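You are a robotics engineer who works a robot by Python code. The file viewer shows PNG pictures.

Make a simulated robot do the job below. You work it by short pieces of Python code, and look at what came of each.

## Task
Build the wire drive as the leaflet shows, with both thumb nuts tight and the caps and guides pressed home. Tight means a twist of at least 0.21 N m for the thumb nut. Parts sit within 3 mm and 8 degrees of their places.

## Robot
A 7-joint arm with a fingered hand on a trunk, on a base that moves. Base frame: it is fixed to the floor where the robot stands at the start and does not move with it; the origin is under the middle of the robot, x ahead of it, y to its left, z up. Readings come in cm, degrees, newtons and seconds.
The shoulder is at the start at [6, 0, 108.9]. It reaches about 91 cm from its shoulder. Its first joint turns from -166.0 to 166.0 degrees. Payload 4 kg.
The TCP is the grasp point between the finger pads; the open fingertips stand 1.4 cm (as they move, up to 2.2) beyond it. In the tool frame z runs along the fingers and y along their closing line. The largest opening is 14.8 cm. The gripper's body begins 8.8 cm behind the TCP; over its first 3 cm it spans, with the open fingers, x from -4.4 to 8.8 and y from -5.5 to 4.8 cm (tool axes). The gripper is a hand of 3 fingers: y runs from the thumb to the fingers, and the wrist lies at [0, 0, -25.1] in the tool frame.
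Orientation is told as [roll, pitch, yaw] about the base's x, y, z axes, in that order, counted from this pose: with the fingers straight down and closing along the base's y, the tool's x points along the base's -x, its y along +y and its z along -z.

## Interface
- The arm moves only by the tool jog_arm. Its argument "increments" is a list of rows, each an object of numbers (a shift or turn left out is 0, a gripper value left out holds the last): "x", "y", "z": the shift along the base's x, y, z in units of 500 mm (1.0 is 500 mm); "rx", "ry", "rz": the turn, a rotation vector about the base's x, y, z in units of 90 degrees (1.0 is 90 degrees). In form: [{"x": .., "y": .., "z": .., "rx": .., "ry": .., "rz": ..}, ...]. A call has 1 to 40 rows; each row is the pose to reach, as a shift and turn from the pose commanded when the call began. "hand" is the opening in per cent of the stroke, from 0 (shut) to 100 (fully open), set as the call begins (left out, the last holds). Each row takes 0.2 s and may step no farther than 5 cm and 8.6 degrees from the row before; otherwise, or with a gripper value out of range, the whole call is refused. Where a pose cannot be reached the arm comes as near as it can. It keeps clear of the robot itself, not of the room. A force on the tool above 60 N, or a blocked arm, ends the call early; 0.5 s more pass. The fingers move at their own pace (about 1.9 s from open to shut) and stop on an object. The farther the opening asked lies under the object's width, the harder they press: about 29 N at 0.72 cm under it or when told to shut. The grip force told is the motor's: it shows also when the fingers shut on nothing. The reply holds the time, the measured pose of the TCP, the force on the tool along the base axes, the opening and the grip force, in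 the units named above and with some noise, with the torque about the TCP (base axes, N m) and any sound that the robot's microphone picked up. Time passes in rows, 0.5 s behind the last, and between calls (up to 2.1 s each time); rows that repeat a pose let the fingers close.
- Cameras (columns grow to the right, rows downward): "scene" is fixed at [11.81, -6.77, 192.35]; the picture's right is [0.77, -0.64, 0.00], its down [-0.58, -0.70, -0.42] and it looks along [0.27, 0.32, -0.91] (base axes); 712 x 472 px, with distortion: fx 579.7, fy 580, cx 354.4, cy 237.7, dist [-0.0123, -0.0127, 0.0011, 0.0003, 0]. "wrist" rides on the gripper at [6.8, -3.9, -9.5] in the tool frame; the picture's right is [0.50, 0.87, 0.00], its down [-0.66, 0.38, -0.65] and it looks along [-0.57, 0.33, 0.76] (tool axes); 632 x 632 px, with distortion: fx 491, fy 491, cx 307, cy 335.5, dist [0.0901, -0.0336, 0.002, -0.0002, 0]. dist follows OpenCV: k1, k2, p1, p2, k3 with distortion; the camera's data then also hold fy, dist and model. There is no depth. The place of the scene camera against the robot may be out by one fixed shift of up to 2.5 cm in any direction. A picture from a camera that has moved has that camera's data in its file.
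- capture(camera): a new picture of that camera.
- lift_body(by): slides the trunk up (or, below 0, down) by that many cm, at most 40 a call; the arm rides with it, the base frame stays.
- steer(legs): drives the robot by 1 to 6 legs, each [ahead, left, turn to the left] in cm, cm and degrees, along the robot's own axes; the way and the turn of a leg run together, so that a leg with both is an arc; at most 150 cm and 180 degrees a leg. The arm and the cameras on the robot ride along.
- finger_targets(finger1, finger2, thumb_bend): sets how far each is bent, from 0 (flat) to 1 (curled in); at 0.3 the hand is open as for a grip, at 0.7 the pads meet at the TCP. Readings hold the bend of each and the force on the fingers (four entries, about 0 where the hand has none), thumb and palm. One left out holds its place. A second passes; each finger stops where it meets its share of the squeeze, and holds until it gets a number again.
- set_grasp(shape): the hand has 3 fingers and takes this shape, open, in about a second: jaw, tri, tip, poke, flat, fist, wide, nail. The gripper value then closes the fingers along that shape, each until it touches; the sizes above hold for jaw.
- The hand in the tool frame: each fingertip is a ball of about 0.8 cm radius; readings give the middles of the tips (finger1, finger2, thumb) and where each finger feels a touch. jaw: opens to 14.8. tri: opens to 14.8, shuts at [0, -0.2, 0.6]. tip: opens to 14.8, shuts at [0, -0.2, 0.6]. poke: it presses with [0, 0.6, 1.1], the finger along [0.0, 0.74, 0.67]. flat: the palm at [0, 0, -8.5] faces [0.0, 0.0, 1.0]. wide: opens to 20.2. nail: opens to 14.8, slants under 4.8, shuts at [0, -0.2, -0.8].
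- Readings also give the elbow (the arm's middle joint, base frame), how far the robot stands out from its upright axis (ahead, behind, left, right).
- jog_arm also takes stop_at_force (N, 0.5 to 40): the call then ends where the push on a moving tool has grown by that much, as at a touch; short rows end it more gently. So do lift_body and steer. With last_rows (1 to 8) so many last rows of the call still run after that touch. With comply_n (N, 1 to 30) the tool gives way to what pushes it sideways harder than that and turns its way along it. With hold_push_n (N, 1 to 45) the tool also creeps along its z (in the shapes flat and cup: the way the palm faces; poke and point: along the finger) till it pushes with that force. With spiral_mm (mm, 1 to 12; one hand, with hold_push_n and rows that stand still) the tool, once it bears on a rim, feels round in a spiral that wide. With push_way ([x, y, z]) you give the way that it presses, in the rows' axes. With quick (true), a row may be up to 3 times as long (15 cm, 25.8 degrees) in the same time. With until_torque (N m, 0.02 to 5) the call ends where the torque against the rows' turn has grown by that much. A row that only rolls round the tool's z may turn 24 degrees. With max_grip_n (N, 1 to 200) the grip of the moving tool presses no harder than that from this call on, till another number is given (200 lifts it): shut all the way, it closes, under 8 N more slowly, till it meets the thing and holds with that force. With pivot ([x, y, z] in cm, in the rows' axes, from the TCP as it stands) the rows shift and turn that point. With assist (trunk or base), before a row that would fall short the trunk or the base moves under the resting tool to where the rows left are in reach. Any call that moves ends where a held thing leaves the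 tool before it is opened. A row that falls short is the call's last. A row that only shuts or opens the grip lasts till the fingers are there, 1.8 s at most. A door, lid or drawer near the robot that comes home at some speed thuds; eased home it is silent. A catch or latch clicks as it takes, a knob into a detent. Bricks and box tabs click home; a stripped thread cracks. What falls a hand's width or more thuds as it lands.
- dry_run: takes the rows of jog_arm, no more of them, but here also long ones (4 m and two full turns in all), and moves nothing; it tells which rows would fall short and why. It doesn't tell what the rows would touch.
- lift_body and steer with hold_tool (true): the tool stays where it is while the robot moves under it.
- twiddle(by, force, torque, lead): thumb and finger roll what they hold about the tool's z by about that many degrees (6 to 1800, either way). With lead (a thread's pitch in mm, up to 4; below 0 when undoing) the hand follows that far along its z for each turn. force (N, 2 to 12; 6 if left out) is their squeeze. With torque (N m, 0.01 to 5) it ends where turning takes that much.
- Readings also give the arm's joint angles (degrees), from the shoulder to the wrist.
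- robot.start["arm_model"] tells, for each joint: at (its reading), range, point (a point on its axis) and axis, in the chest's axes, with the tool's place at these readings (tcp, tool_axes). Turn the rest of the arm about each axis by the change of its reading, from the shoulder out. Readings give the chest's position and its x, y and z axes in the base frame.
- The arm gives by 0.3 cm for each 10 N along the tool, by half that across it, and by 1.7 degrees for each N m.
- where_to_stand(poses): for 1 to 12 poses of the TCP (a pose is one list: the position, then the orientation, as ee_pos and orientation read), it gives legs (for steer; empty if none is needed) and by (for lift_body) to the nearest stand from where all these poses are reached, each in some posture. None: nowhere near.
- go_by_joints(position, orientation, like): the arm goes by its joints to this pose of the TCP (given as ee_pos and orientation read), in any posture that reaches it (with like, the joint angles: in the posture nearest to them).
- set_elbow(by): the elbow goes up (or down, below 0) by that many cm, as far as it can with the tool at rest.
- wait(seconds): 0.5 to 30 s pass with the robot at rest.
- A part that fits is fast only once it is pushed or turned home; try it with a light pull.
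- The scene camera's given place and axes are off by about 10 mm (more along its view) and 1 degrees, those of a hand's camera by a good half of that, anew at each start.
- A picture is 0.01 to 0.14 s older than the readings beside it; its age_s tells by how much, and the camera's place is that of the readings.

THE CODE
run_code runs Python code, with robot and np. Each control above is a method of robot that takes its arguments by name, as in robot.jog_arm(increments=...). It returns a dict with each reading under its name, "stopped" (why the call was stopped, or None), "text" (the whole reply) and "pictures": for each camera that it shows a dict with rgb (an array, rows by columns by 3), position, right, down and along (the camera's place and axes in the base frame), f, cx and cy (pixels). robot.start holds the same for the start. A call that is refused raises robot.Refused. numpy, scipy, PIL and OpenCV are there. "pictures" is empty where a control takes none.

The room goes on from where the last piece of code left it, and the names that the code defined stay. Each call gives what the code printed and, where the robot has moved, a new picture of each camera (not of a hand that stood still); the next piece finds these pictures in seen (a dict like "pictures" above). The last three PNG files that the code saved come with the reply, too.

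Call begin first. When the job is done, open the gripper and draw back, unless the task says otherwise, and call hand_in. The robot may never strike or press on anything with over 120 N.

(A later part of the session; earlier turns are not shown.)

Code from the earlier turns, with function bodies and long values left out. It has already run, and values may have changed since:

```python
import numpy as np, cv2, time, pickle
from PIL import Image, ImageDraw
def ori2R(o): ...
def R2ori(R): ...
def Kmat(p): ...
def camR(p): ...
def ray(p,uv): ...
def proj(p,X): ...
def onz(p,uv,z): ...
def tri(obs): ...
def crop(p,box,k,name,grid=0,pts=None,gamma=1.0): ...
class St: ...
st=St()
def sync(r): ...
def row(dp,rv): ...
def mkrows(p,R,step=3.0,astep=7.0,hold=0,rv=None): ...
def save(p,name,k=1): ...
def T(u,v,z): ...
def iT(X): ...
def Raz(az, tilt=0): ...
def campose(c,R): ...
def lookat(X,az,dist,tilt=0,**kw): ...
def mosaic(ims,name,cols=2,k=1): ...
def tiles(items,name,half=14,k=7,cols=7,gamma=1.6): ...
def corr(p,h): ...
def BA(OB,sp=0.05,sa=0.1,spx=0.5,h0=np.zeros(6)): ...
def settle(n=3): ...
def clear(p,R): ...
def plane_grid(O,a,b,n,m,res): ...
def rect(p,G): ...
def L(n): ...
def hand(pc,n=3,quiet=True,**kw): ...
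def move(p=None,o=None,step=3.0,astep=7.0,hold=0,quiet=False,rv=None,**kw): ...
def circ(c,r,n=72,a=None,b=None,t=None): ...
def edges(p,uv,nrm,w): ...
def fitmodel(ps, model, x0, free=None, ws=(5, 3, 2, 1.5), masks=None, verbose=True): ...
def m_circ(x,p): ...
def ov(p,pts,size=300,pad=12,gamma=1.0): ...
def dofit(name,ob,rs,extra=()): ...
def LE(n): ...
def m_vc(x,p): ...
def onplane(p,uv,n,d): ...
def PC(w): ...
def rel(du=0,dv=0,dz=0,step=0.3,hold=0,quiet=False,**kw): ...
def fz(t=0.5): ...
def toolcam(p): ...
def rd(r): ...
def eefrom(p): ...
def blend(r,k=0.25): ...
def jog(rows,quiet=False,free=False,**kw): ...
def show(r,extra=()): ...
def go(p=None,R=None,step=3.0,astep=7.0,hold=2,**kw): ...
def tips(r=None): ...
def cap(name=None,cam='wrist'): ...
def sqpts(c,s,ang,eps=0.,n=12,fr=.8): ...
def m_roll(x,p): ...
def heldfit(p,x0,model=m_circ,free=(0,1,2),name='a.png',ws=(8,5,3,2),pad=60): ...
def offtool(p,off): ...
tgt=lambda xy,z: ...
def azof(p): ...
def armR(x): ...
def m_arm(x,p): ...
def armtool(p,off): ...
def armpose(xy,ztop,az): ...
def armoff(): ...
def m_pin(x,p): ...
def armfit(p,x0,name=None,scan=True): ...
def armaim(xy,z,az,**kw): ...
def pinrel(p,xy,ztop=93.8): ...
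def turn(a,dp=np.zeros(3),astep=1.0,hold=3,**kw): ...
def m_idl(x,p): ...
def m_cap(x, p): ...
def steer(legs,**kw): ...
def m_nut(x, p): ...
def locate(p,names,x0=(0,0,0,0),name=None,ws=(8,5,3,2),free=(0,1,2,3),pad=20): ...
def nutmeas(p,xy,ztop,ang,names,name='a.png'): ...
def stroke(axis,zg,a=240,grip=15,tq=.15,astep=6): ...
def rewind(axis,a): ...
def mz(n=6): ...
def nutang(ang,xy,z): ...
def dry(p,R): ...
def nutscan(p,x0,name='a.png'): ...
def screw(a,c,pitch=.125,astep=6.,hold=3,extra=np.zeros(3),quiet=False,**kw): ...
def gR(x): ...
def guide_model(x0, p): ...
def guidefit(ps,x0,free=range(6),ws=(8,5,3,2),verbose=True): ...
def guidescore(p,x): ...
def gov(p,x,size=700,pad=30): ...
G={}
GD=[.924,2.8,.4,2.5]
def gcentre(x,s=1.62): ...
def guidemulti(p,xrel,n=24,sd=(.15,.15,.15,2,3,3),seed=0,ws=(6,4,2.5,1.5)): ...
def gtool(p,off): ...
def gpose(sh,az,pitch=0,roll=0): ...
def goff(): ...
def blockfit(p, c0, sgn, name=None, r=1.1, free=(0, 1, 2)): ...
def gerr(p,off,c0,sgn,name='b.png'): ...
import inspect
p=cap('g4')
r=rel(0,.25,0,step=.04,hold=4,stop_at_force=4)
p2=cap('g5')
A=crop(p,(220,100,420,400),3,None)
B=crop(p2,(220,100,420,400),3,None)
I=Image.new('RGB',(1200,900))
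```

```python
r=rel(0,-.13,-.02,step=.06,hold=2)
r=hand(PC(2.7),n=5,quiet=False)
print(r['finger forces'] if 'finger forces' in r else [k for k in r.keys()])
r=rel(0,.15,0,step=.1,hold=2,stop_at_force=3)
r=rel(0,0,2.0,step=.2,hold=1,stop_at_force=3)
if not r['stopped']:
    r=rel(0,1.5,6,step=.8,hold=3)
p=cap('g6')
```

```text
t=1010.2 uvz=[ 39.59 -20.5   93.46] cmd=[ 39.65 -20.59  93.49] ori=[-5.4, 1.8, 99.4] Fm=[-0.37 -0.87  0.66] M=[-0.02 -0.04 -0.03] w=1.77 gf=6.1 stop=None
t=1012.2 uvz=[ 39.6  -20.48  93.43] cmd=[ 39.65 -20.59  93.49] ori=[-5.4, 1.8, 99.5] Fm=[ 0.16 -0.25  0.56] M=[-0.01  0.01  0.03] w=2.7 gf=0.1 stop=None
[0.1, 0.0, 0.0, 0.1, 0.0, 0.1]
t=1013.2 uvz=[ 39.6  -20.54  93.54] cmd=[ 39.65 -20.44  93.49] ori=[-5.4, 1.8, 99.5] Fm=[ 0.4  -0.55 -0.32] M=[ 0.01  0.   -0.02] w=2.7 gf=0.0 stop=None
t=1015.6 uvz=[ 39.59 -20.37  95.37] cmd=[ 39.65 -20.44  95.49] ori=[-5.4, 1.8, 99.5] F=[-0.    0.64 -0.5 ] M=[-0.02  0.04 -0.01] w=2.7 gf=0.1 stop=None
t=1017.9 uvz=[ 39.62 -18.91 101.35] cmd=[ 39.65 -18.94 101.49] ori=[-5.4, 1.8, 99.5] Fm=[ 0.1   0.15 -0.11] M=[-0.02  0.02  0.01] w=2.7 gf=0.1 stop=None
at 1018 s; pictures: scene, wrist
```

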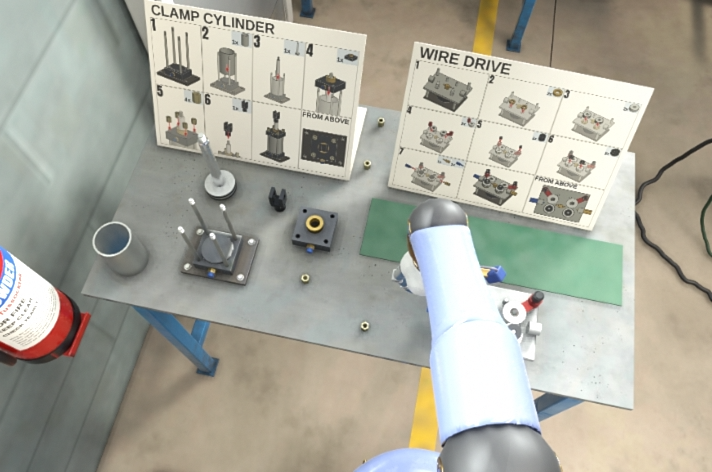

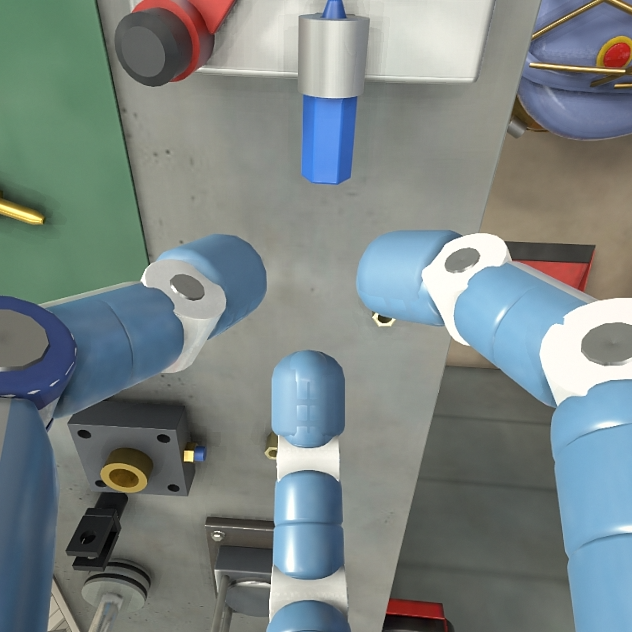

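```python
x=G['brass'].copy(); azb=x[3]-180; R=Raz(azb); c=gcentre(x); print(iT(c))
r=go(T(45,-17,104),Raz(50),hold=0,quiet=True)
r=go(np.r_[c[:2],97.],R,hold=5)
hand(PC(2.9),n=2)
pA=cap('b1')
r=go(np.r_[c[:2],91.5],R,step=.5,hold=5,stop_at_force=3)
pB=cap('b2')
x1=guidefit([pA],x,free=(0,1,3)); x2=guidefit([pB],x,free=(0,1,3)); print(x1[:4],x2[:4])
gov(pB,x2,800).save('a.png')
```

```text
[ 58.92 -15.48  86.05]
t=1022.6 uvz=[ 58.85 -15.32  96.96] cmd=[ 58.9  -15.44  96.99] ori=[0.1, -0.3, -9.9] Fm=[ 0.4  -0.08 -0.2 ] M=[ 0.01 -0.03  0.  ] w=2.7 gf=0.0 stop=None
t=1026.6 uvz=[ 58.91 -15.5   91.4 ] cmd=[ 58.92 -15.49  91.47] ori=[0.1, -0.3, -9.9] Fm=[ 0.07 -0.03 -0.11] M=[ 0.01  0.04 -0.01] w=2.89 gf=0.1 stop=None
   fit [ 57.29 -14.96  86.05 161.59   0.     0.     0.92   2.8    0.4    2.5 ] med res 0.18 n 144
   fit [ 57.5  -15.06  86.05 161.59   0.     0.     0.92   2.8    0.4    2.5 ] med res 0.14 n 140
[ 57.29 -14.96  86.05 161.59] [ 57.5  -15.06  86.05 161.59]
at 1027 s; pictures: scene, wrist, a.png
```

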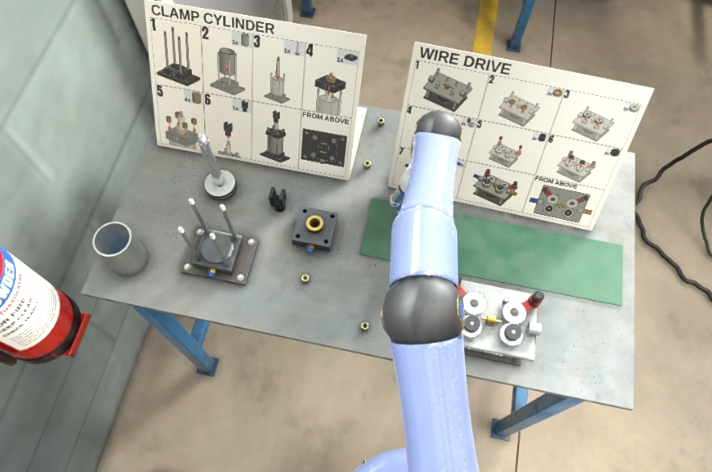

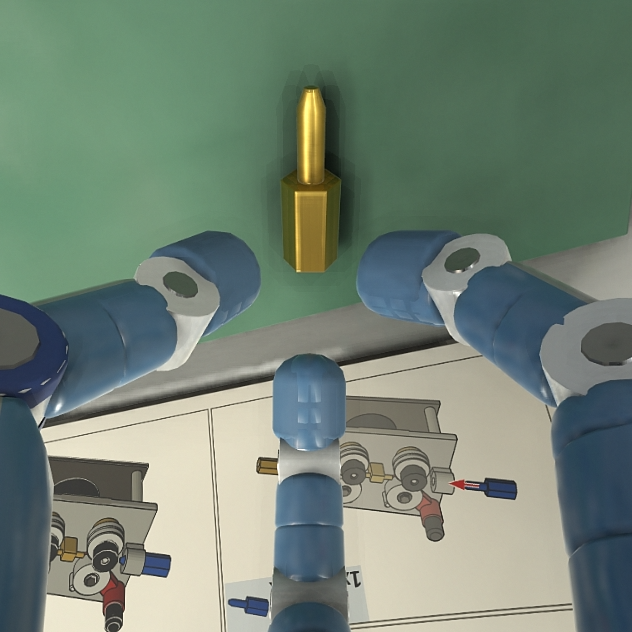

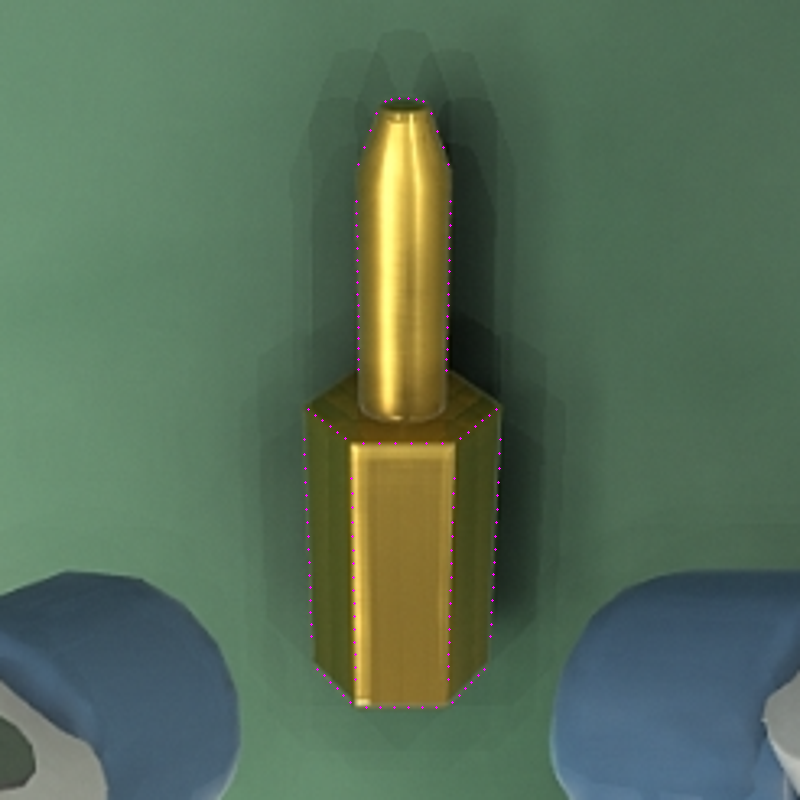

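```python
x[:2]=[57.42,-15.0]; c=gcentre(x)
r=go(np.r_[c[:2],87.6],R,step=.25,hold=3,stop_at_force=2.5)
p=cap('b3'); x3=guidefit([p],x,free=(0,1,3)); print('shoulder rel',x3[:3]-iT(p['ee']), 'along', (x3[:3]-iT(p['ee']))[:2]@iT(gR(x3)[0])[:2],'lat',(x3[:3]-iT(p['ee']))[:2]@iT(gR(x3)[1])[:2])
gov(p,x3,800).save('a.png')
if not r['stopped']:
    r=rel(0,0,-1.1,step=.06,hold=2,stop_at_force=2.5)
print(r['finger forces'],r['touch'])
```

```text
t=1030.6 uvz=[ 58.91 -15.42  87.61] cmd=[ 58.94 -15.49  87.6 ] ori=[0.0, 0.1, -9.9] Fm=[-0.06 -0.08 -0.17] M=[-0.03 -0.   -0.01] w=2.89 gf=0.2 stop=None
   fit [ 57.44 -15.04  86.05 161.63   0.     0.     0.92   2.8    0.4    2.5 ] med res 0.28 n 137
shoulder rel [-1.52  0.5  -1.59] along 1.600326251432379 lat 0.0009210361829438663
t=1034.3 uvz=[ 59.03 -15.47  86.82] cmd=[ 58.94 -15.49  86.82] ori=[0.0, 0.1, -9.9] F=[ 0.77 -0.48  1.1 ] M=[-0.02  0.02  0.  ] w=2.99 gf=0.1 stop=stopped in row 16: the force on the tool changed by as much as was asked
[0.1, 0.0, 0.0, 0.0, 0.6, 0.0] [None, None, [-0.14, -2.39, 1.57]]
at 1034 s; pictures: scene, wrist, a.png
```

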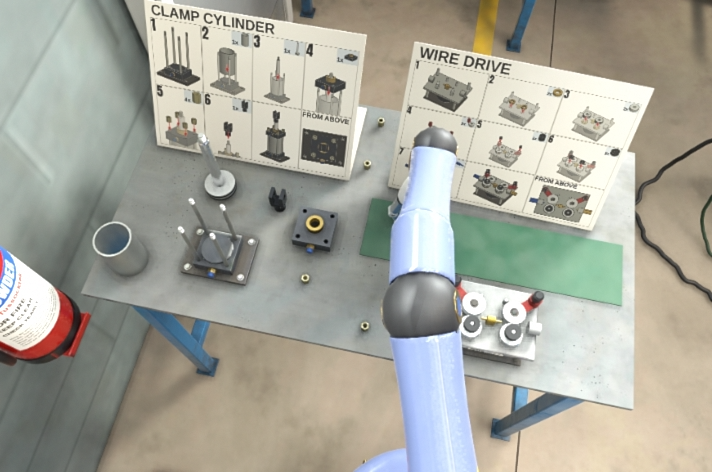

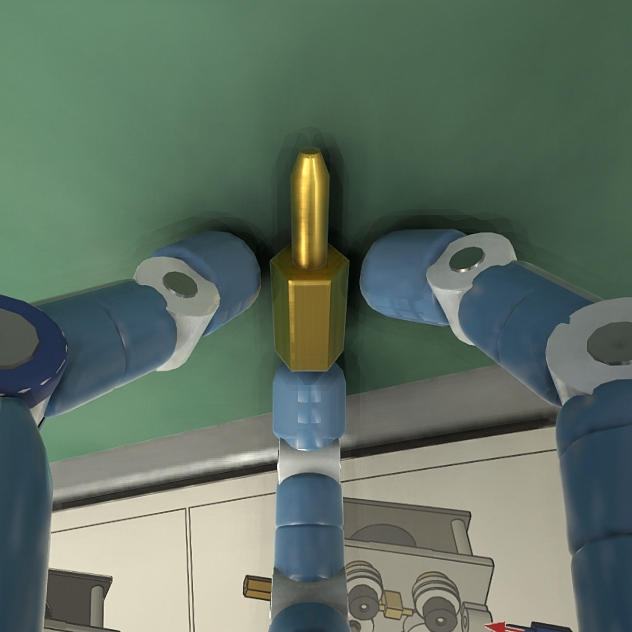

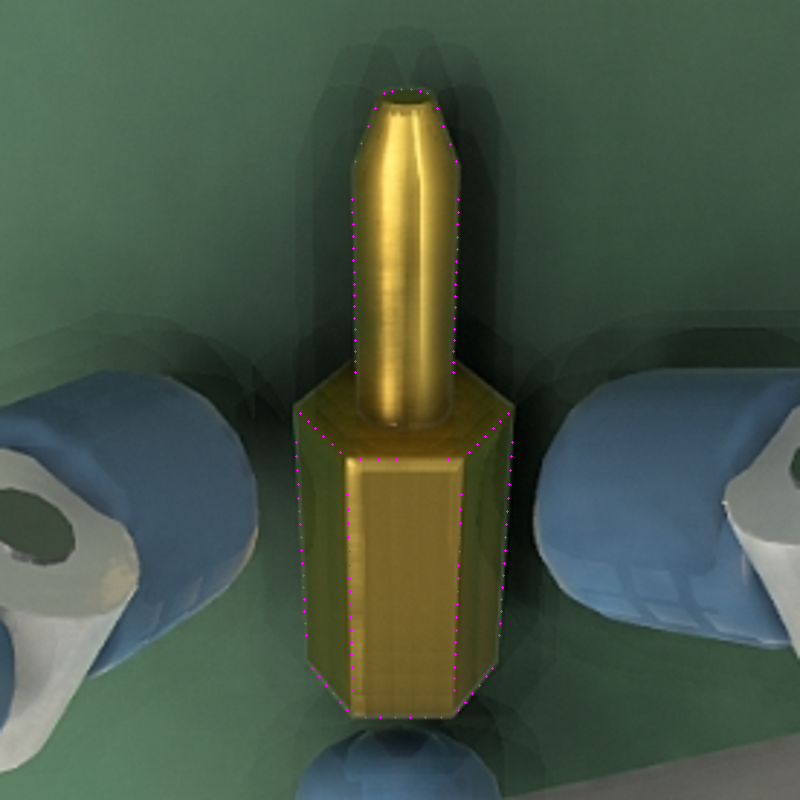

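```python
r=hand(PC(2.9),n=8,hold_push_n=8,quiet=False)
r=hand(0,n=8,max_grip_n=6,hold_push_n=8,quiet=False); print(r['finger forces'],r['touch'],r['fingertips'])
d=gR(x)[0]
p=cap('b4'); off,I=guidemulti(p,[*iT(d*1.75)[:2],-.7,x[3],0,0,*GD],n=12); I.save('a.png')
r=rel(0,0,.9,step=.08,hold=4); print(r['finger forces'],r['touch'],r['fingertips'])
p=cap('b5'); off,I=guidemulti(p,off,n=12); I.save('b.png')
robot.wait(seconds=4)
p=cap('b6'); off,I=guidemulti(p,off,n=12); I.save('c.png')
```

```text
t=1036.1 uvz=[ 59.   -15.45  86.82] cmd=[ 58.94 -15.49  86.58] ori=[0.2, -0.1, -9.9] Fm=[-0.07 -0.14  7.18] M=[ 0.05 -0.   -0.01] w=2.89 gf=0.1 stop=None
t=1037.9 uvz=[ 58.9  -15.35  86.91] cmd=[ 58.94 -15.49  86.67] ori=[0.3, 0.3, -9.9] Fm=[-0.72  2.64  8.29] M=[0.13 0.06 0.01] w=1.65 gf=6.7 stop=None
[9.4, 5.7, 0.1, 0.0, 6.1, 0.1] [[1.48, 0.6, 1.19], [-0.91, 0.57, 0.61], [0.2, -1.12, 0.86]] [[1.75, 1.07, 0.66], [-1.38, 0.86, 0.64], [-0.03, -1.43, 0.61]]
    121 [-1.63  0.74 -0.76] [159.31  -1.16  -0.45]
    121 [-1.63  0.74 -0.76] [159.3  -1.1  -0.4]
    110 [-1.51  0.7  -0.82] [159.55  -2.83  -0.94]
t=1041.6 uvz=[ 58.95 -15.49  87.4 ] cmd=[ 58.94 -15.49  87.57] ori=[0.1, 0.1, -9.9] Fm=[ 0.13  0.41 -0.23] M=[ 0.02 -0.02  0.02] w=1.65 gf=5.6 stop=None
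[3.9, 2.3, 0.1, 0.1, 4.3, 0.0] [[1.3, 0.44, 0.95], [-0.74, 0.42, 0.61], [0.17, -0.98, 0.82]] [[1.53, 0.79, 0.68], [-1.19, 0.73, 0.51], [-0.03, -1.43, 0.61]]
    101 [-1.83  0.73 -1.21] [159.68   7.41  -1.78]
    79 [-1.63  0.66 -1.26] [160.08   2.82  -1.85]
    70 [-1.51  0.62 -1.29] [160.35   0.18  -2.16]
    104 [-1.8   0.72 -1.34] [159.58  10.    -1.96]
    104 [-1.8   0.72 -1.34] [159.58  10.02  -1.96]
    101 [-1.84  0.73 -1.22] [159.63   7.2   -1.81]
at 1046 s; pictures: scene, wrist, a.png, b.png, c.png
```

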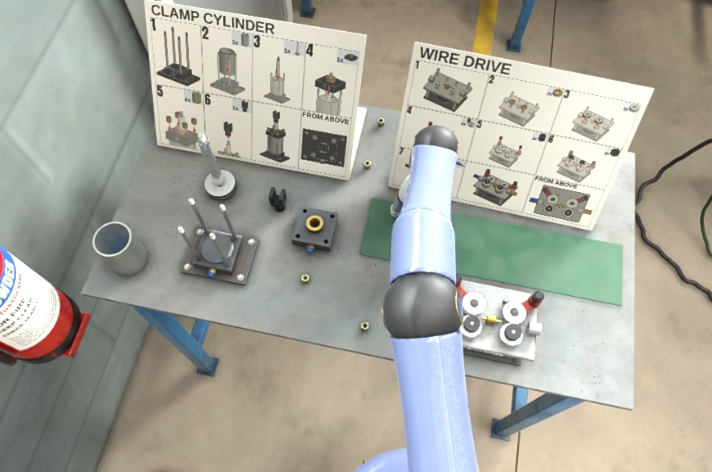

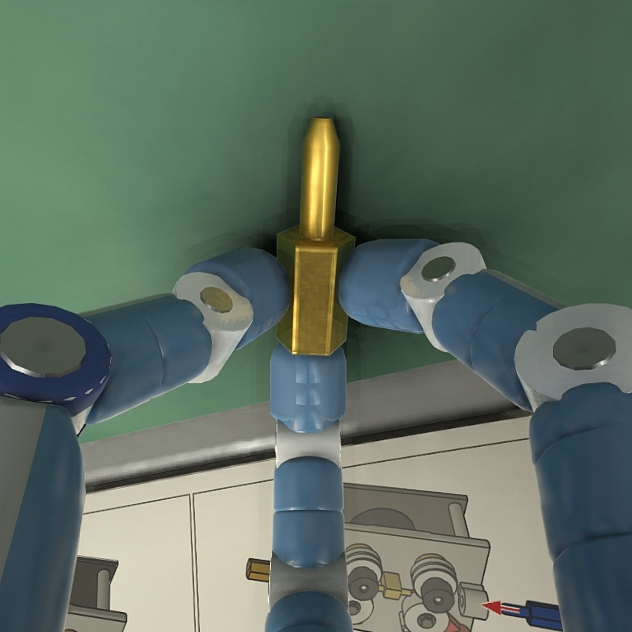

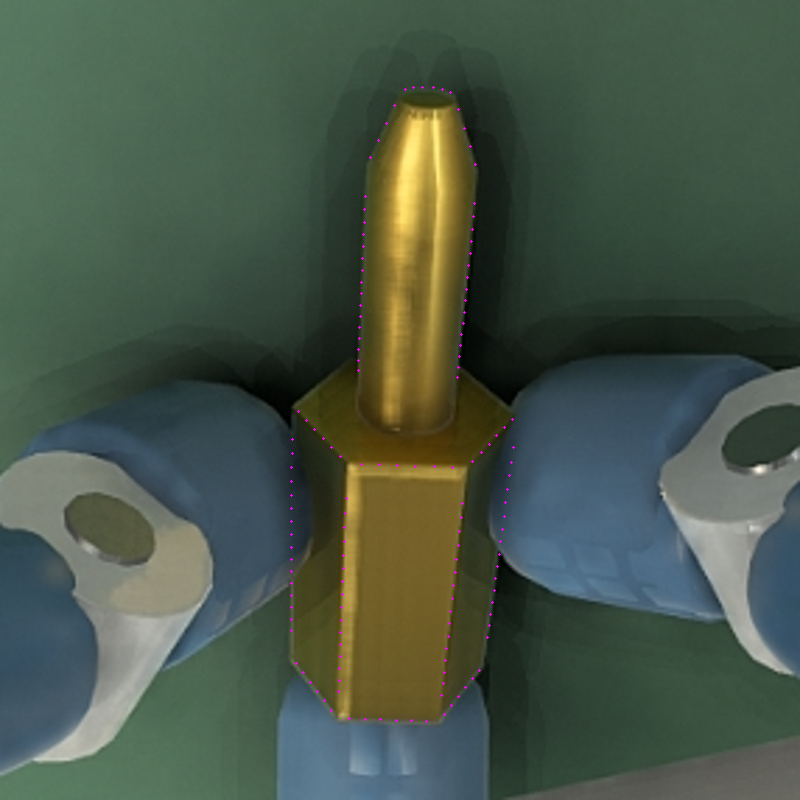

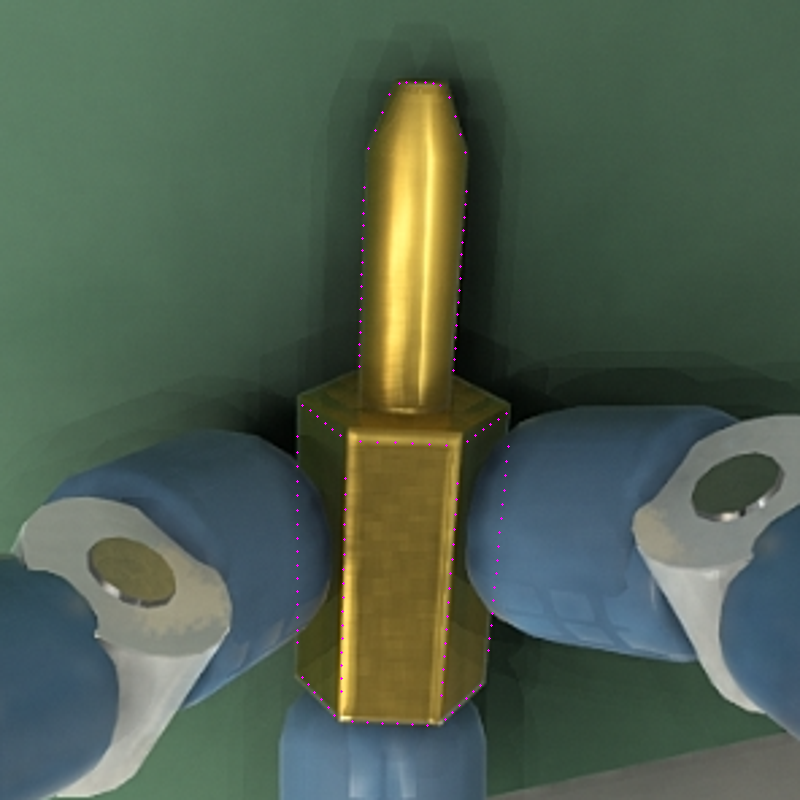

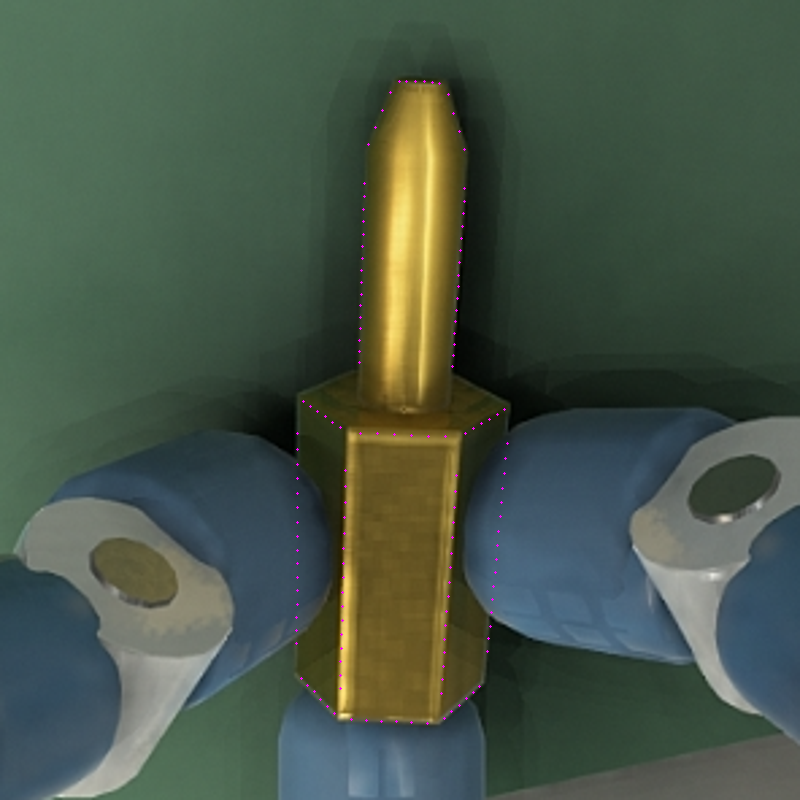

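```python
r=rel(0,0,-.45,step=.06,hold=2,stop_at_force=3)
r=hand(PC(3.3),n=6,quiet=False)
r=rel(0,0,.4,step=.1,hold=3)
p=cap('b7'); x4=x.copy(); x4[:2]=iT(p['ee'])[:2]+off[:2]; x4[3]=159.6; x4=guidefit([p],x4,free=(0,1,3)); gov(p,x4,800).save('a.png')
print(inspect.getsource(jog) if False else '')
```

```text
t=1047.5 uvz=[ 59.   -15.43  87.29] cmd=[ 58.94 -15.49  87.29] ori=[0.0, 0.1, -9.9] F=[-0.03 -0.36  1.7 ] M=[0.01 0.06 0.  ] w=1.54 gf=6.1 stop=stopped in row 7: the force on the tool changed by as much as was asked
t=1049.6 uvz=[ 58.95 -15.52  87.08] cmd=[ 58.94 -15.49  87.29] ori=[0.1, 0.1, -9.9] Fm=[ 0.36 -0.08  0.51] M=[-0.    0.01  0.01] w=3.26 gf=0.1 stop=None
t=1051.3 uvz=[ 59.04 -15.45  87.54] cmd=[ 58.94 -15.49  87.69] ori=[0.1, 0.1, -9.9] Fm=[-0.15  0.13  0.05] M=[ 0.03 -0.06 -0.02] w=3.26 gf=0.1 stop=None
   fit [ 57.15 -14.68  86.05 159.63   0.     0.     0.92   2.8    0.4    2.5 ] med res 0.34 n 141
at 1051 s; pictures: scene, wrist, a.png
```

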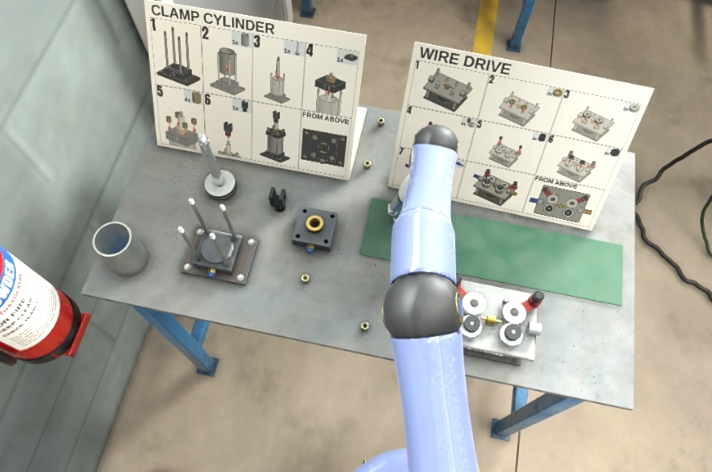

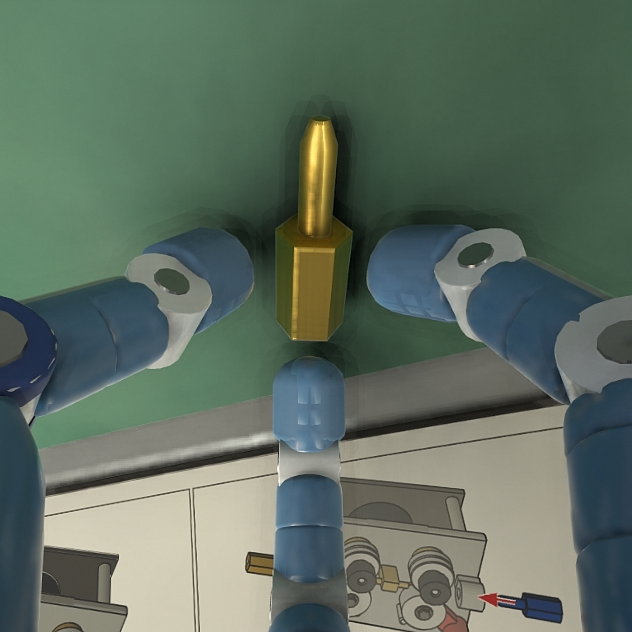

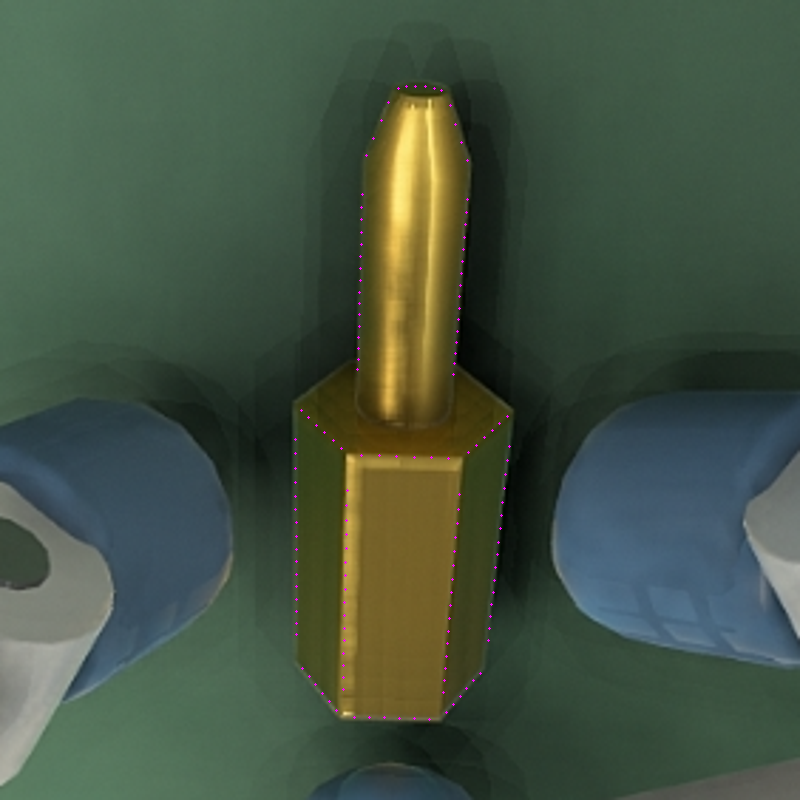

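```python
x=x4.copy(); azb=x[3]-180; R=Raz(azb); c=gcentre(x,1.72)
r=go(np.r_[c[:2],87.6],R,step=.25,astep=2,hold=3)
r=hand(PC(2.9),n=3)
r=rel(0,0,-1.1,step=.06,hold=2,stop_at_force=2.5)
r=hand(PC(2.9),n=6,hold_push_n=3,quiet=False)
r=hand(0,n=12,max_grip_n=6,hold_push_n=3,quiet=False); print(r['finger forces'],r['touch'],r['fingertips'])
d=gR(x)[0]
p=cap('b8'); off,I=guidemulti(p,[*iT(d*1.85)[:2],-.75,x[3],0,0,*GD],n=12); I.save('a.png')
```

```text
t=1052.4 uvz=[ 58.8  -15.3   87.52] cmd=[ 58.77 -15.29  87.58] ori=[0.1, 0.0, -11.6] Fm=[-0.2  -0.08  0.23] M=[-0.01  0.02 -0.01] w=3.26 gf=0.0 stop=None
t=1057.1 uvz=[ 58.86 -15.29  86.87] cmd=[ 58.77 -15.29  86.87] ori=[0.0, -0.1, -11.6] F=[-0.24  0.83  0.4 ] M=[-0.04  0.02  0.03] w=2.94 gf=0.1 stop=stopped in row 16: the force on the tool changed by as much as was asked
t=1058.4 uvz=[ 58.87 -15.3   86.86] cmd=[ 58.77 -15.29  86.77] ori=[0.0, -0.1, -11.6] Fm=[ 0.07 -0.01  2.38] M=[-0.04 -0.    0.  ] w=2.94 gf=0.1 stop=None
t=1061.0 uvz=[ 58.71 -15.25  86.84] cmd=[ 58.77 -15.29  86.75] ori=[0.0, 0.0, -11.5] Fm=[-1.04 -0.71  3.15] M=[0.06 0.06 0.01] w=1.73 gf=5.7 stop=None
[6.0, 4.7, 0.1, 0.0, 6.8, 0.0] [[1.21, 0.41, 0.84], [-0.83, 0.44, 0.52], [0.24, -1.29, 0.9]] [[1.42, 0.89, 0.6], [-1.24, 0.74, 0.52], [0.01, -1.71, 0.57]]
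    118 [-1.76  0.64 -0.75] [159.94  -1.08   0.48]
    117 [-1.71  0.63 -0.81] [160.06  -0.69   0.2 ]
    116 [-1.76  0.64 -0.75] [159.95  -1.08   0.45]
at 1061 s; pictures: scene, wrist, a.png
```

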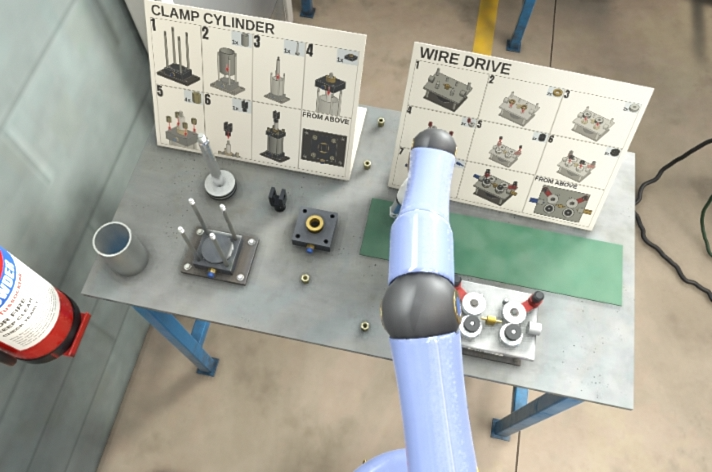

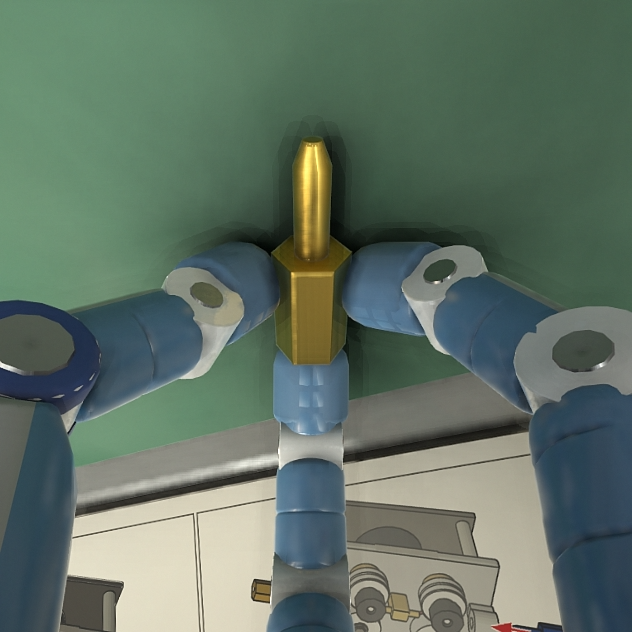

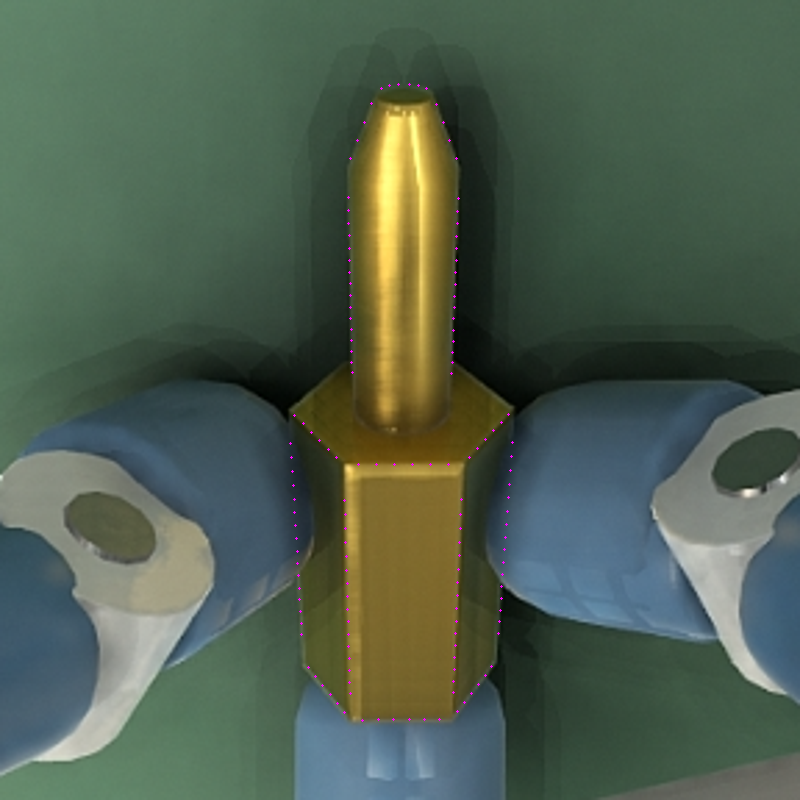

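```python
r=rel(0,0,.7,step=.04,hold=4); print(r['finger forces'],r['touch'],r['fingertips'])
p=cap('b9'); off,I=guidemulti(p,off,n=12); I.save('b.png')
r=robot.wait(seconds=5); print(r['finger forces'],r['touch'],r['fingertips'],r['mean force'])
p=cap('b10'); off,I=guidemulti(p,off,n=12); I.save('c.png')
```

```text
t=1065.5 uvz=[ 58.76 -15.26  87.38] cmd=[ 58.77 -15.29  87.45] ori=[0.1, 0.0, -11.6] Fm=[ 0.15 -0.05  0.19] M=[0.   0.   0.03] w=1.62 gf=4.0 stop=None
[3.1, 2.0, 0.1, 0.1, 2.6, 0.0] [[0.94, 0.41, 0.86], [-0.73, 0.38, 0.73], [0.22, -1.05, 0.9]] [[1.45, 0.82, 0.61], [-1.15, 0.72, 0.55], [0.0, -1.63, 0.68]]
    87 [-1.7   0.6  -1.33] [159.83   4.26  -0.37]
    78 [-1.87  0.65 -1.39] [159.1    0.96   1.07]
    68 [-1.57  0.56 -1.34] [160.06   0.8   -0.74]
[3.1, 1.7, 0.0, 0.0, 3.0, 0.1] [[0.93, 0.43, 0.9], [-0.74, 0.37, 0.62], [0.19, -1.12, 0.84]] [[1.38, 0.77, 0.58], [-1.15, 0.72, 0.55], [0.0, -1.63, 0.68]] [-0.11, -0.05, -0.07]
    102 [-1.81  0.64 -1.36] [159.35   9.98  -0.6 ]
    100 [-1.86  0.65 -1.23] [159.35   6.81  -0.55]
    99 [-1.86  0.65 -1.23] [159.35   6.79  -0.55]
at 1071 s; pictures: scene, wrist, b.png, c.png
```

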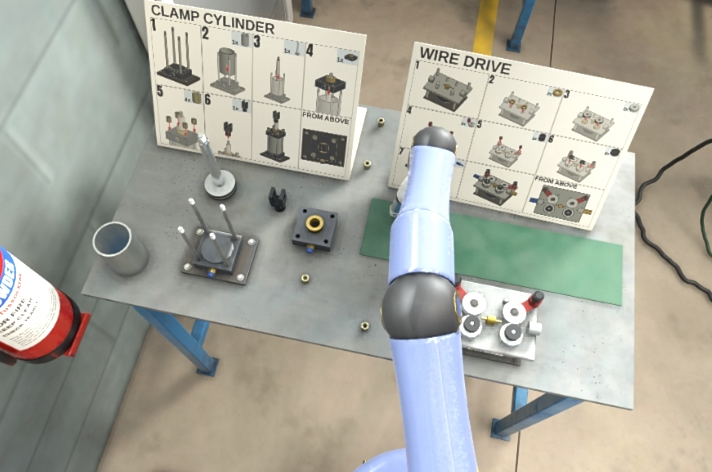

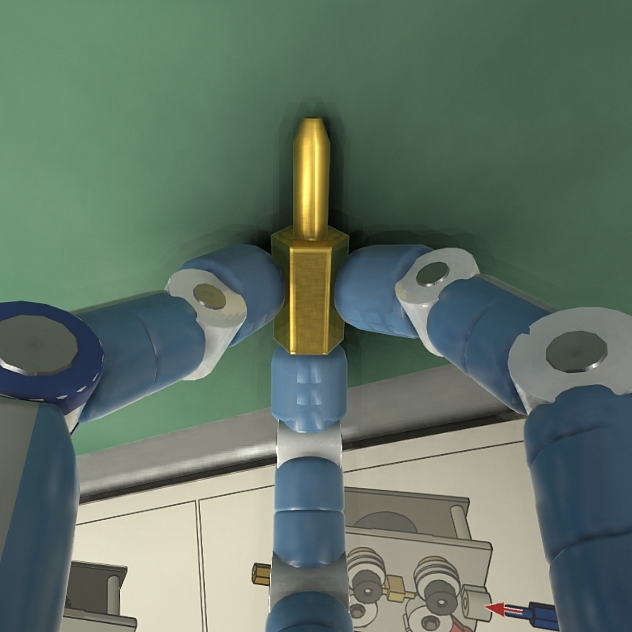

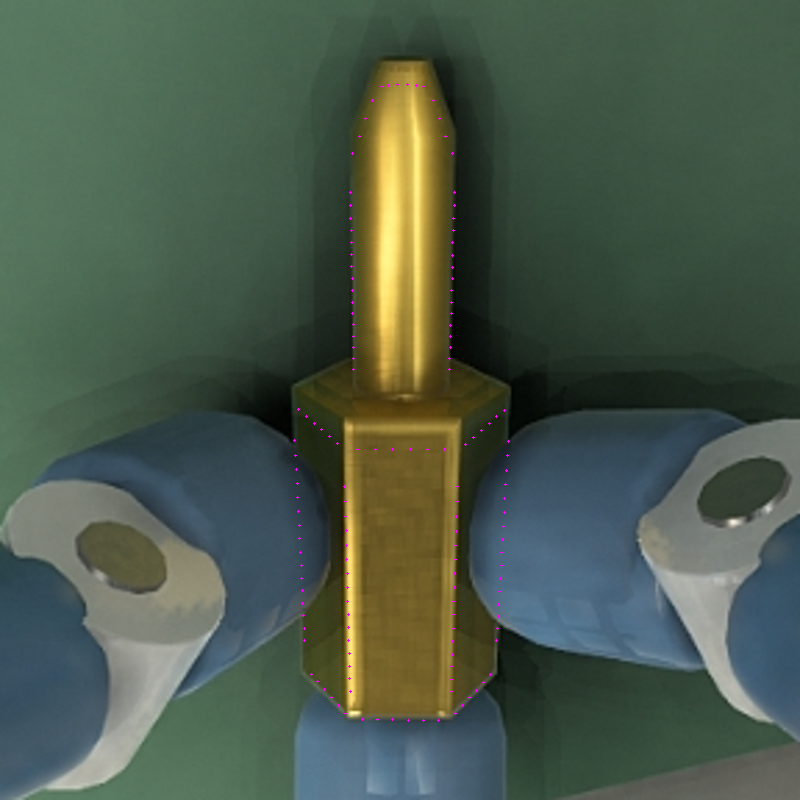

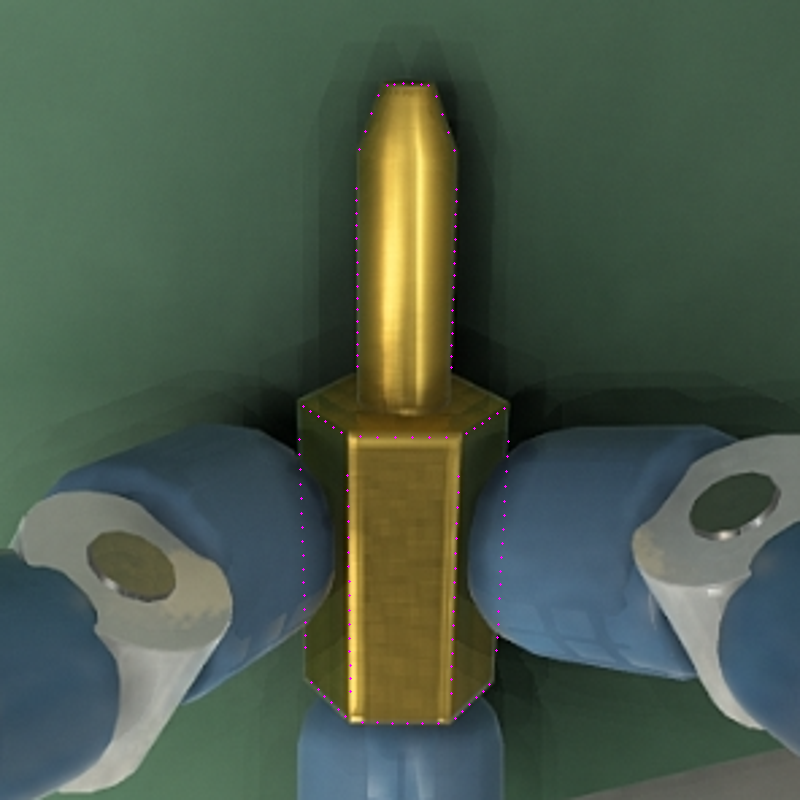

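```python
r=rel(0,0,-.3,step=.05,hold=2,stop_at_force=2.5)
r=hand(PC(3.3),n=6,quiet=False)
r=rel(0,0,3,step=.3,hold=1)
r=go(T(53,-14,98),st.R,hold=2)
r=robot.set_grasp(shape='nail'); st.r=r; show(r)
for w in (4.5,3.5,2.9,2.2,1.6):
    r=hand(PC(w),n=4); print(w,r['grip_width'],r['fingertips'],r['bend'])
    if w in (2.9,1.6): save(cap(),'w%d.png'%int(w*10))
r=hand(PC(3.3),n=4)
```

```text
t=1072.3 uvz=[ 58.8  -15.23  87.35] cmd=[ 58.77 -15.29  87.35] ori=[0.0, 0.0, -11.6] F=[-0.02  0.14  2.2 ] M=[ 0.01  0.02 -0.01] w=1.7 gf=5.4 stop=stopped in row 7: the force on the tool changed by as much as was asked
t=1074.5 uvz=[ 58.81 -15.26  87.2 ] cmd=[ 58.77 -15.29  87.35] ori=[0.1, 0.0, -11.6] Fm=[ 0.24 -0.34  0.64] M=[-0.01 -0.01 -0.02] w=3.35 gf=0.1 stop=None
t=1076.9 uvz=[ 58.83 -15.19  90.37] cmd=[ 58.77 -15.29  90.35] ori=[0.1, -0.1, -11.5] F=[0.25 0.31 0.6 ] M=[ 0.05 -0.02 -0.01] w=3.33 gf=0.0 stop=None
t=1078.3 uvz=[ 52.92 -14.01  97.66] cmd=[ 52.98 -14.    97.91] ori=[0.1, -0.1, -11.6] Fm=[-0.34 -0.42  0.05] M=[-0.01 -0.    0.01] w=3.33 gf=0.1 stop=None
t=1079.2 uvz=[ 52.93 -14.    97.66] cmd=[ 52.98 -14.    97.91] ori=[0.1, 0.0, -11.6] F=[-0.66 -0.5   0.4 ] M=[-0.01 -0.01  0.01] w=13.85 gf=0.0 stop=None
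4.5 4.73 [[2.56, 1.52, -0.84], [-2.72, 1.46, -0.75], [-0.05, -3.07, -0.76]] [0.62, 0.62, 0.5]
3.5 3.49 [[2.13, 1.21, -0.76], [-2.13, 1.18, -0.74], [-0.04, -2.65, -0.79]] [0.66, 0.66, 0.54]
2.9 2.85 [[2.0, 1.13, -0.78], [-1.9, 1.1, -0.93], [-0.05, -2.25, -0.8]] [0.67, 0.68, 0.56]
2.2 2.11 [[1.55, 1.02, -0.8], [-1.72, 0.91, -0.81], [-0.05, -1.94, -0.83]] [0.7, 0.7, 0.58]
1.6 1.59 [[1.42, 0.81, -0.79], [-1.34, 0.72, -0.8], [0.02, -1.57, -0.76]] [0.71, 0.71, 0.59]
at 1090 s; pictures: scene, wrist, w29.png, w16.png
```

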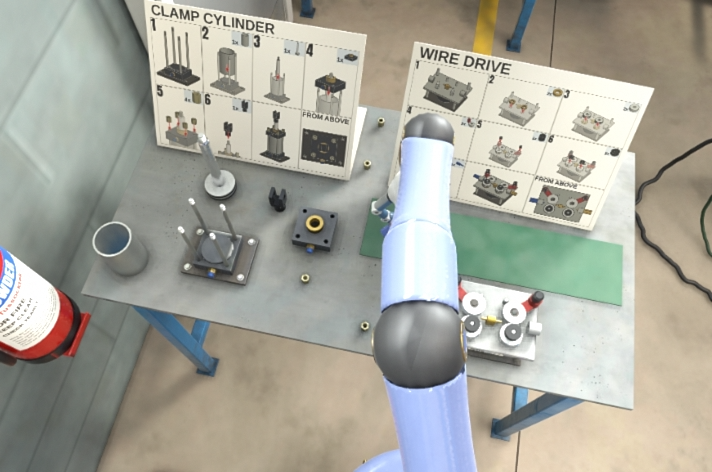

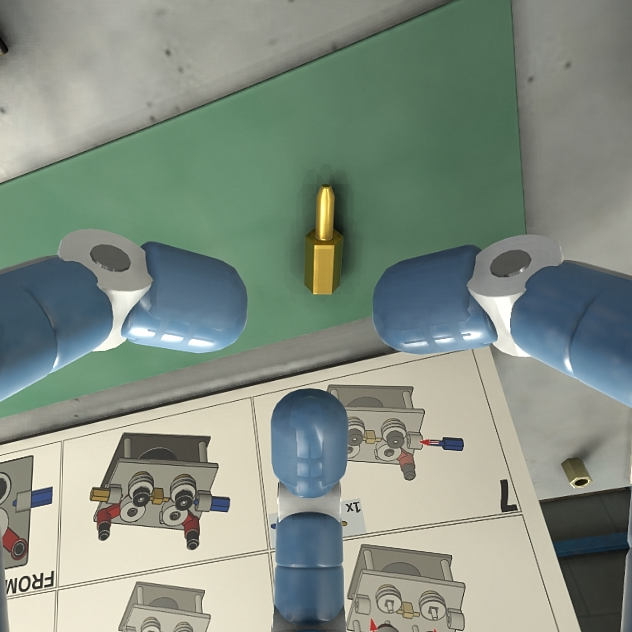

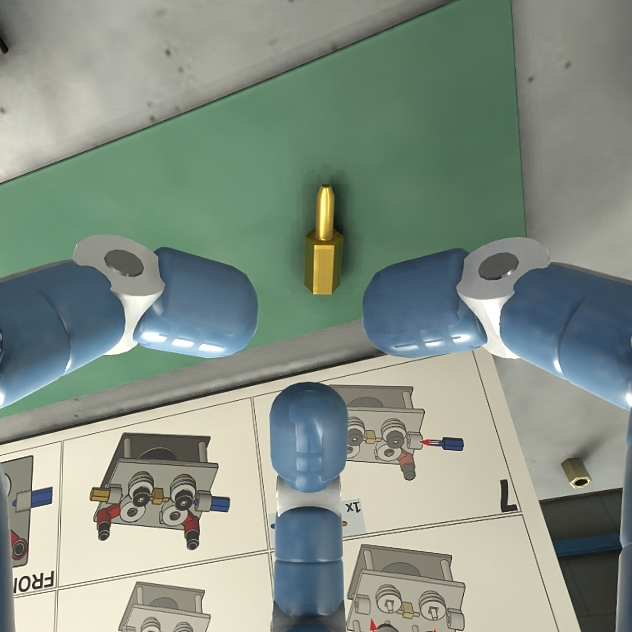

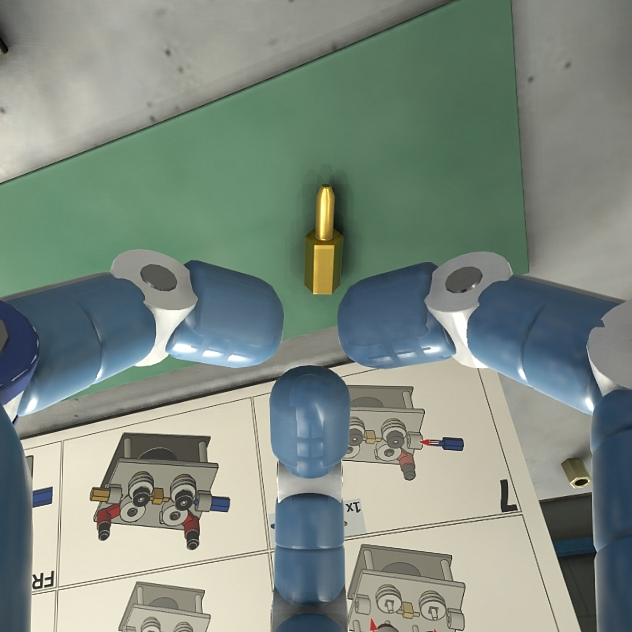

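```python
c=gcentre(x,1.7); R=Raz(x[3]-180)
r=go(np.r_[c[:2],88.5],R,step=.8,hold=4,stop_at_force=3)
p=cap('b11'); x5=guidefit([p],x,free=(0,1,3)); gov(p,x5,800).save('a.png')
x=x5.copy(); c=gcentre(x,1.62); R=Raz(x[3]-180)
r=go(np.r_[c[:2],86.6],R,step=.25,astep=1,hold=2,stop_at_force=2.5)
if not r['stopped']: r=rel(0,0,-1.5,step=.06,hold=2,stop_at_force=2.5)
print(r['finger forces'],r['touch'],r['fingertips'])
```

```text
t=1095.0 uvz=[ 58.73 -15.18  88.48] cmd=[ 58.74 -15.25  88.5 ] ori=[0.1, 0.0, -11.6] Fm=[ 0.13  0.33 -0.37] M=[-0.03 -0.02 -0.04] w=3.15 gf=0.0 stop=None
   fit [ 57.01 -14.67  86.05 159.02   0.     0.     0.92   2.8    0.4    2.5 ] med res 0.11 n 120
t=1097.2 uvz=[ 58.59 -15.28  86.66] cmd=[ 58.54 -15.26  86.61] ori=[0.1, 0.1, -12.2] Fm=[-0.01  0.23  0.18] M=[ 0.02 -0.02  0.01] w=3.15 gf=0.0 stop=None
t=1102.6 uvz=[ 58.57 -15.23  85.3 ] cmd=[ 58.54 -15.26  85.3 ] ori=[0.1, 0.0, -12.2] F=[-0.16  0.12  0.5 ] M=[ 0.   -0.01  0.  ] w=3.2 gf=0.1 stop=stopped in row 24: the force on the tool changed by as much as was asked
[0.3, 0.3, 0.0, 0.0, 0.5, 0.0] [None, None, [-0.05, -2.53, 0.07]] [[2.09, 1.23, -0.82], [-2.03, 1.18, -0.9], [0.03, -2.47, -0.78]]
at 1103 s; pictures: scene, wrist, a.png
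```

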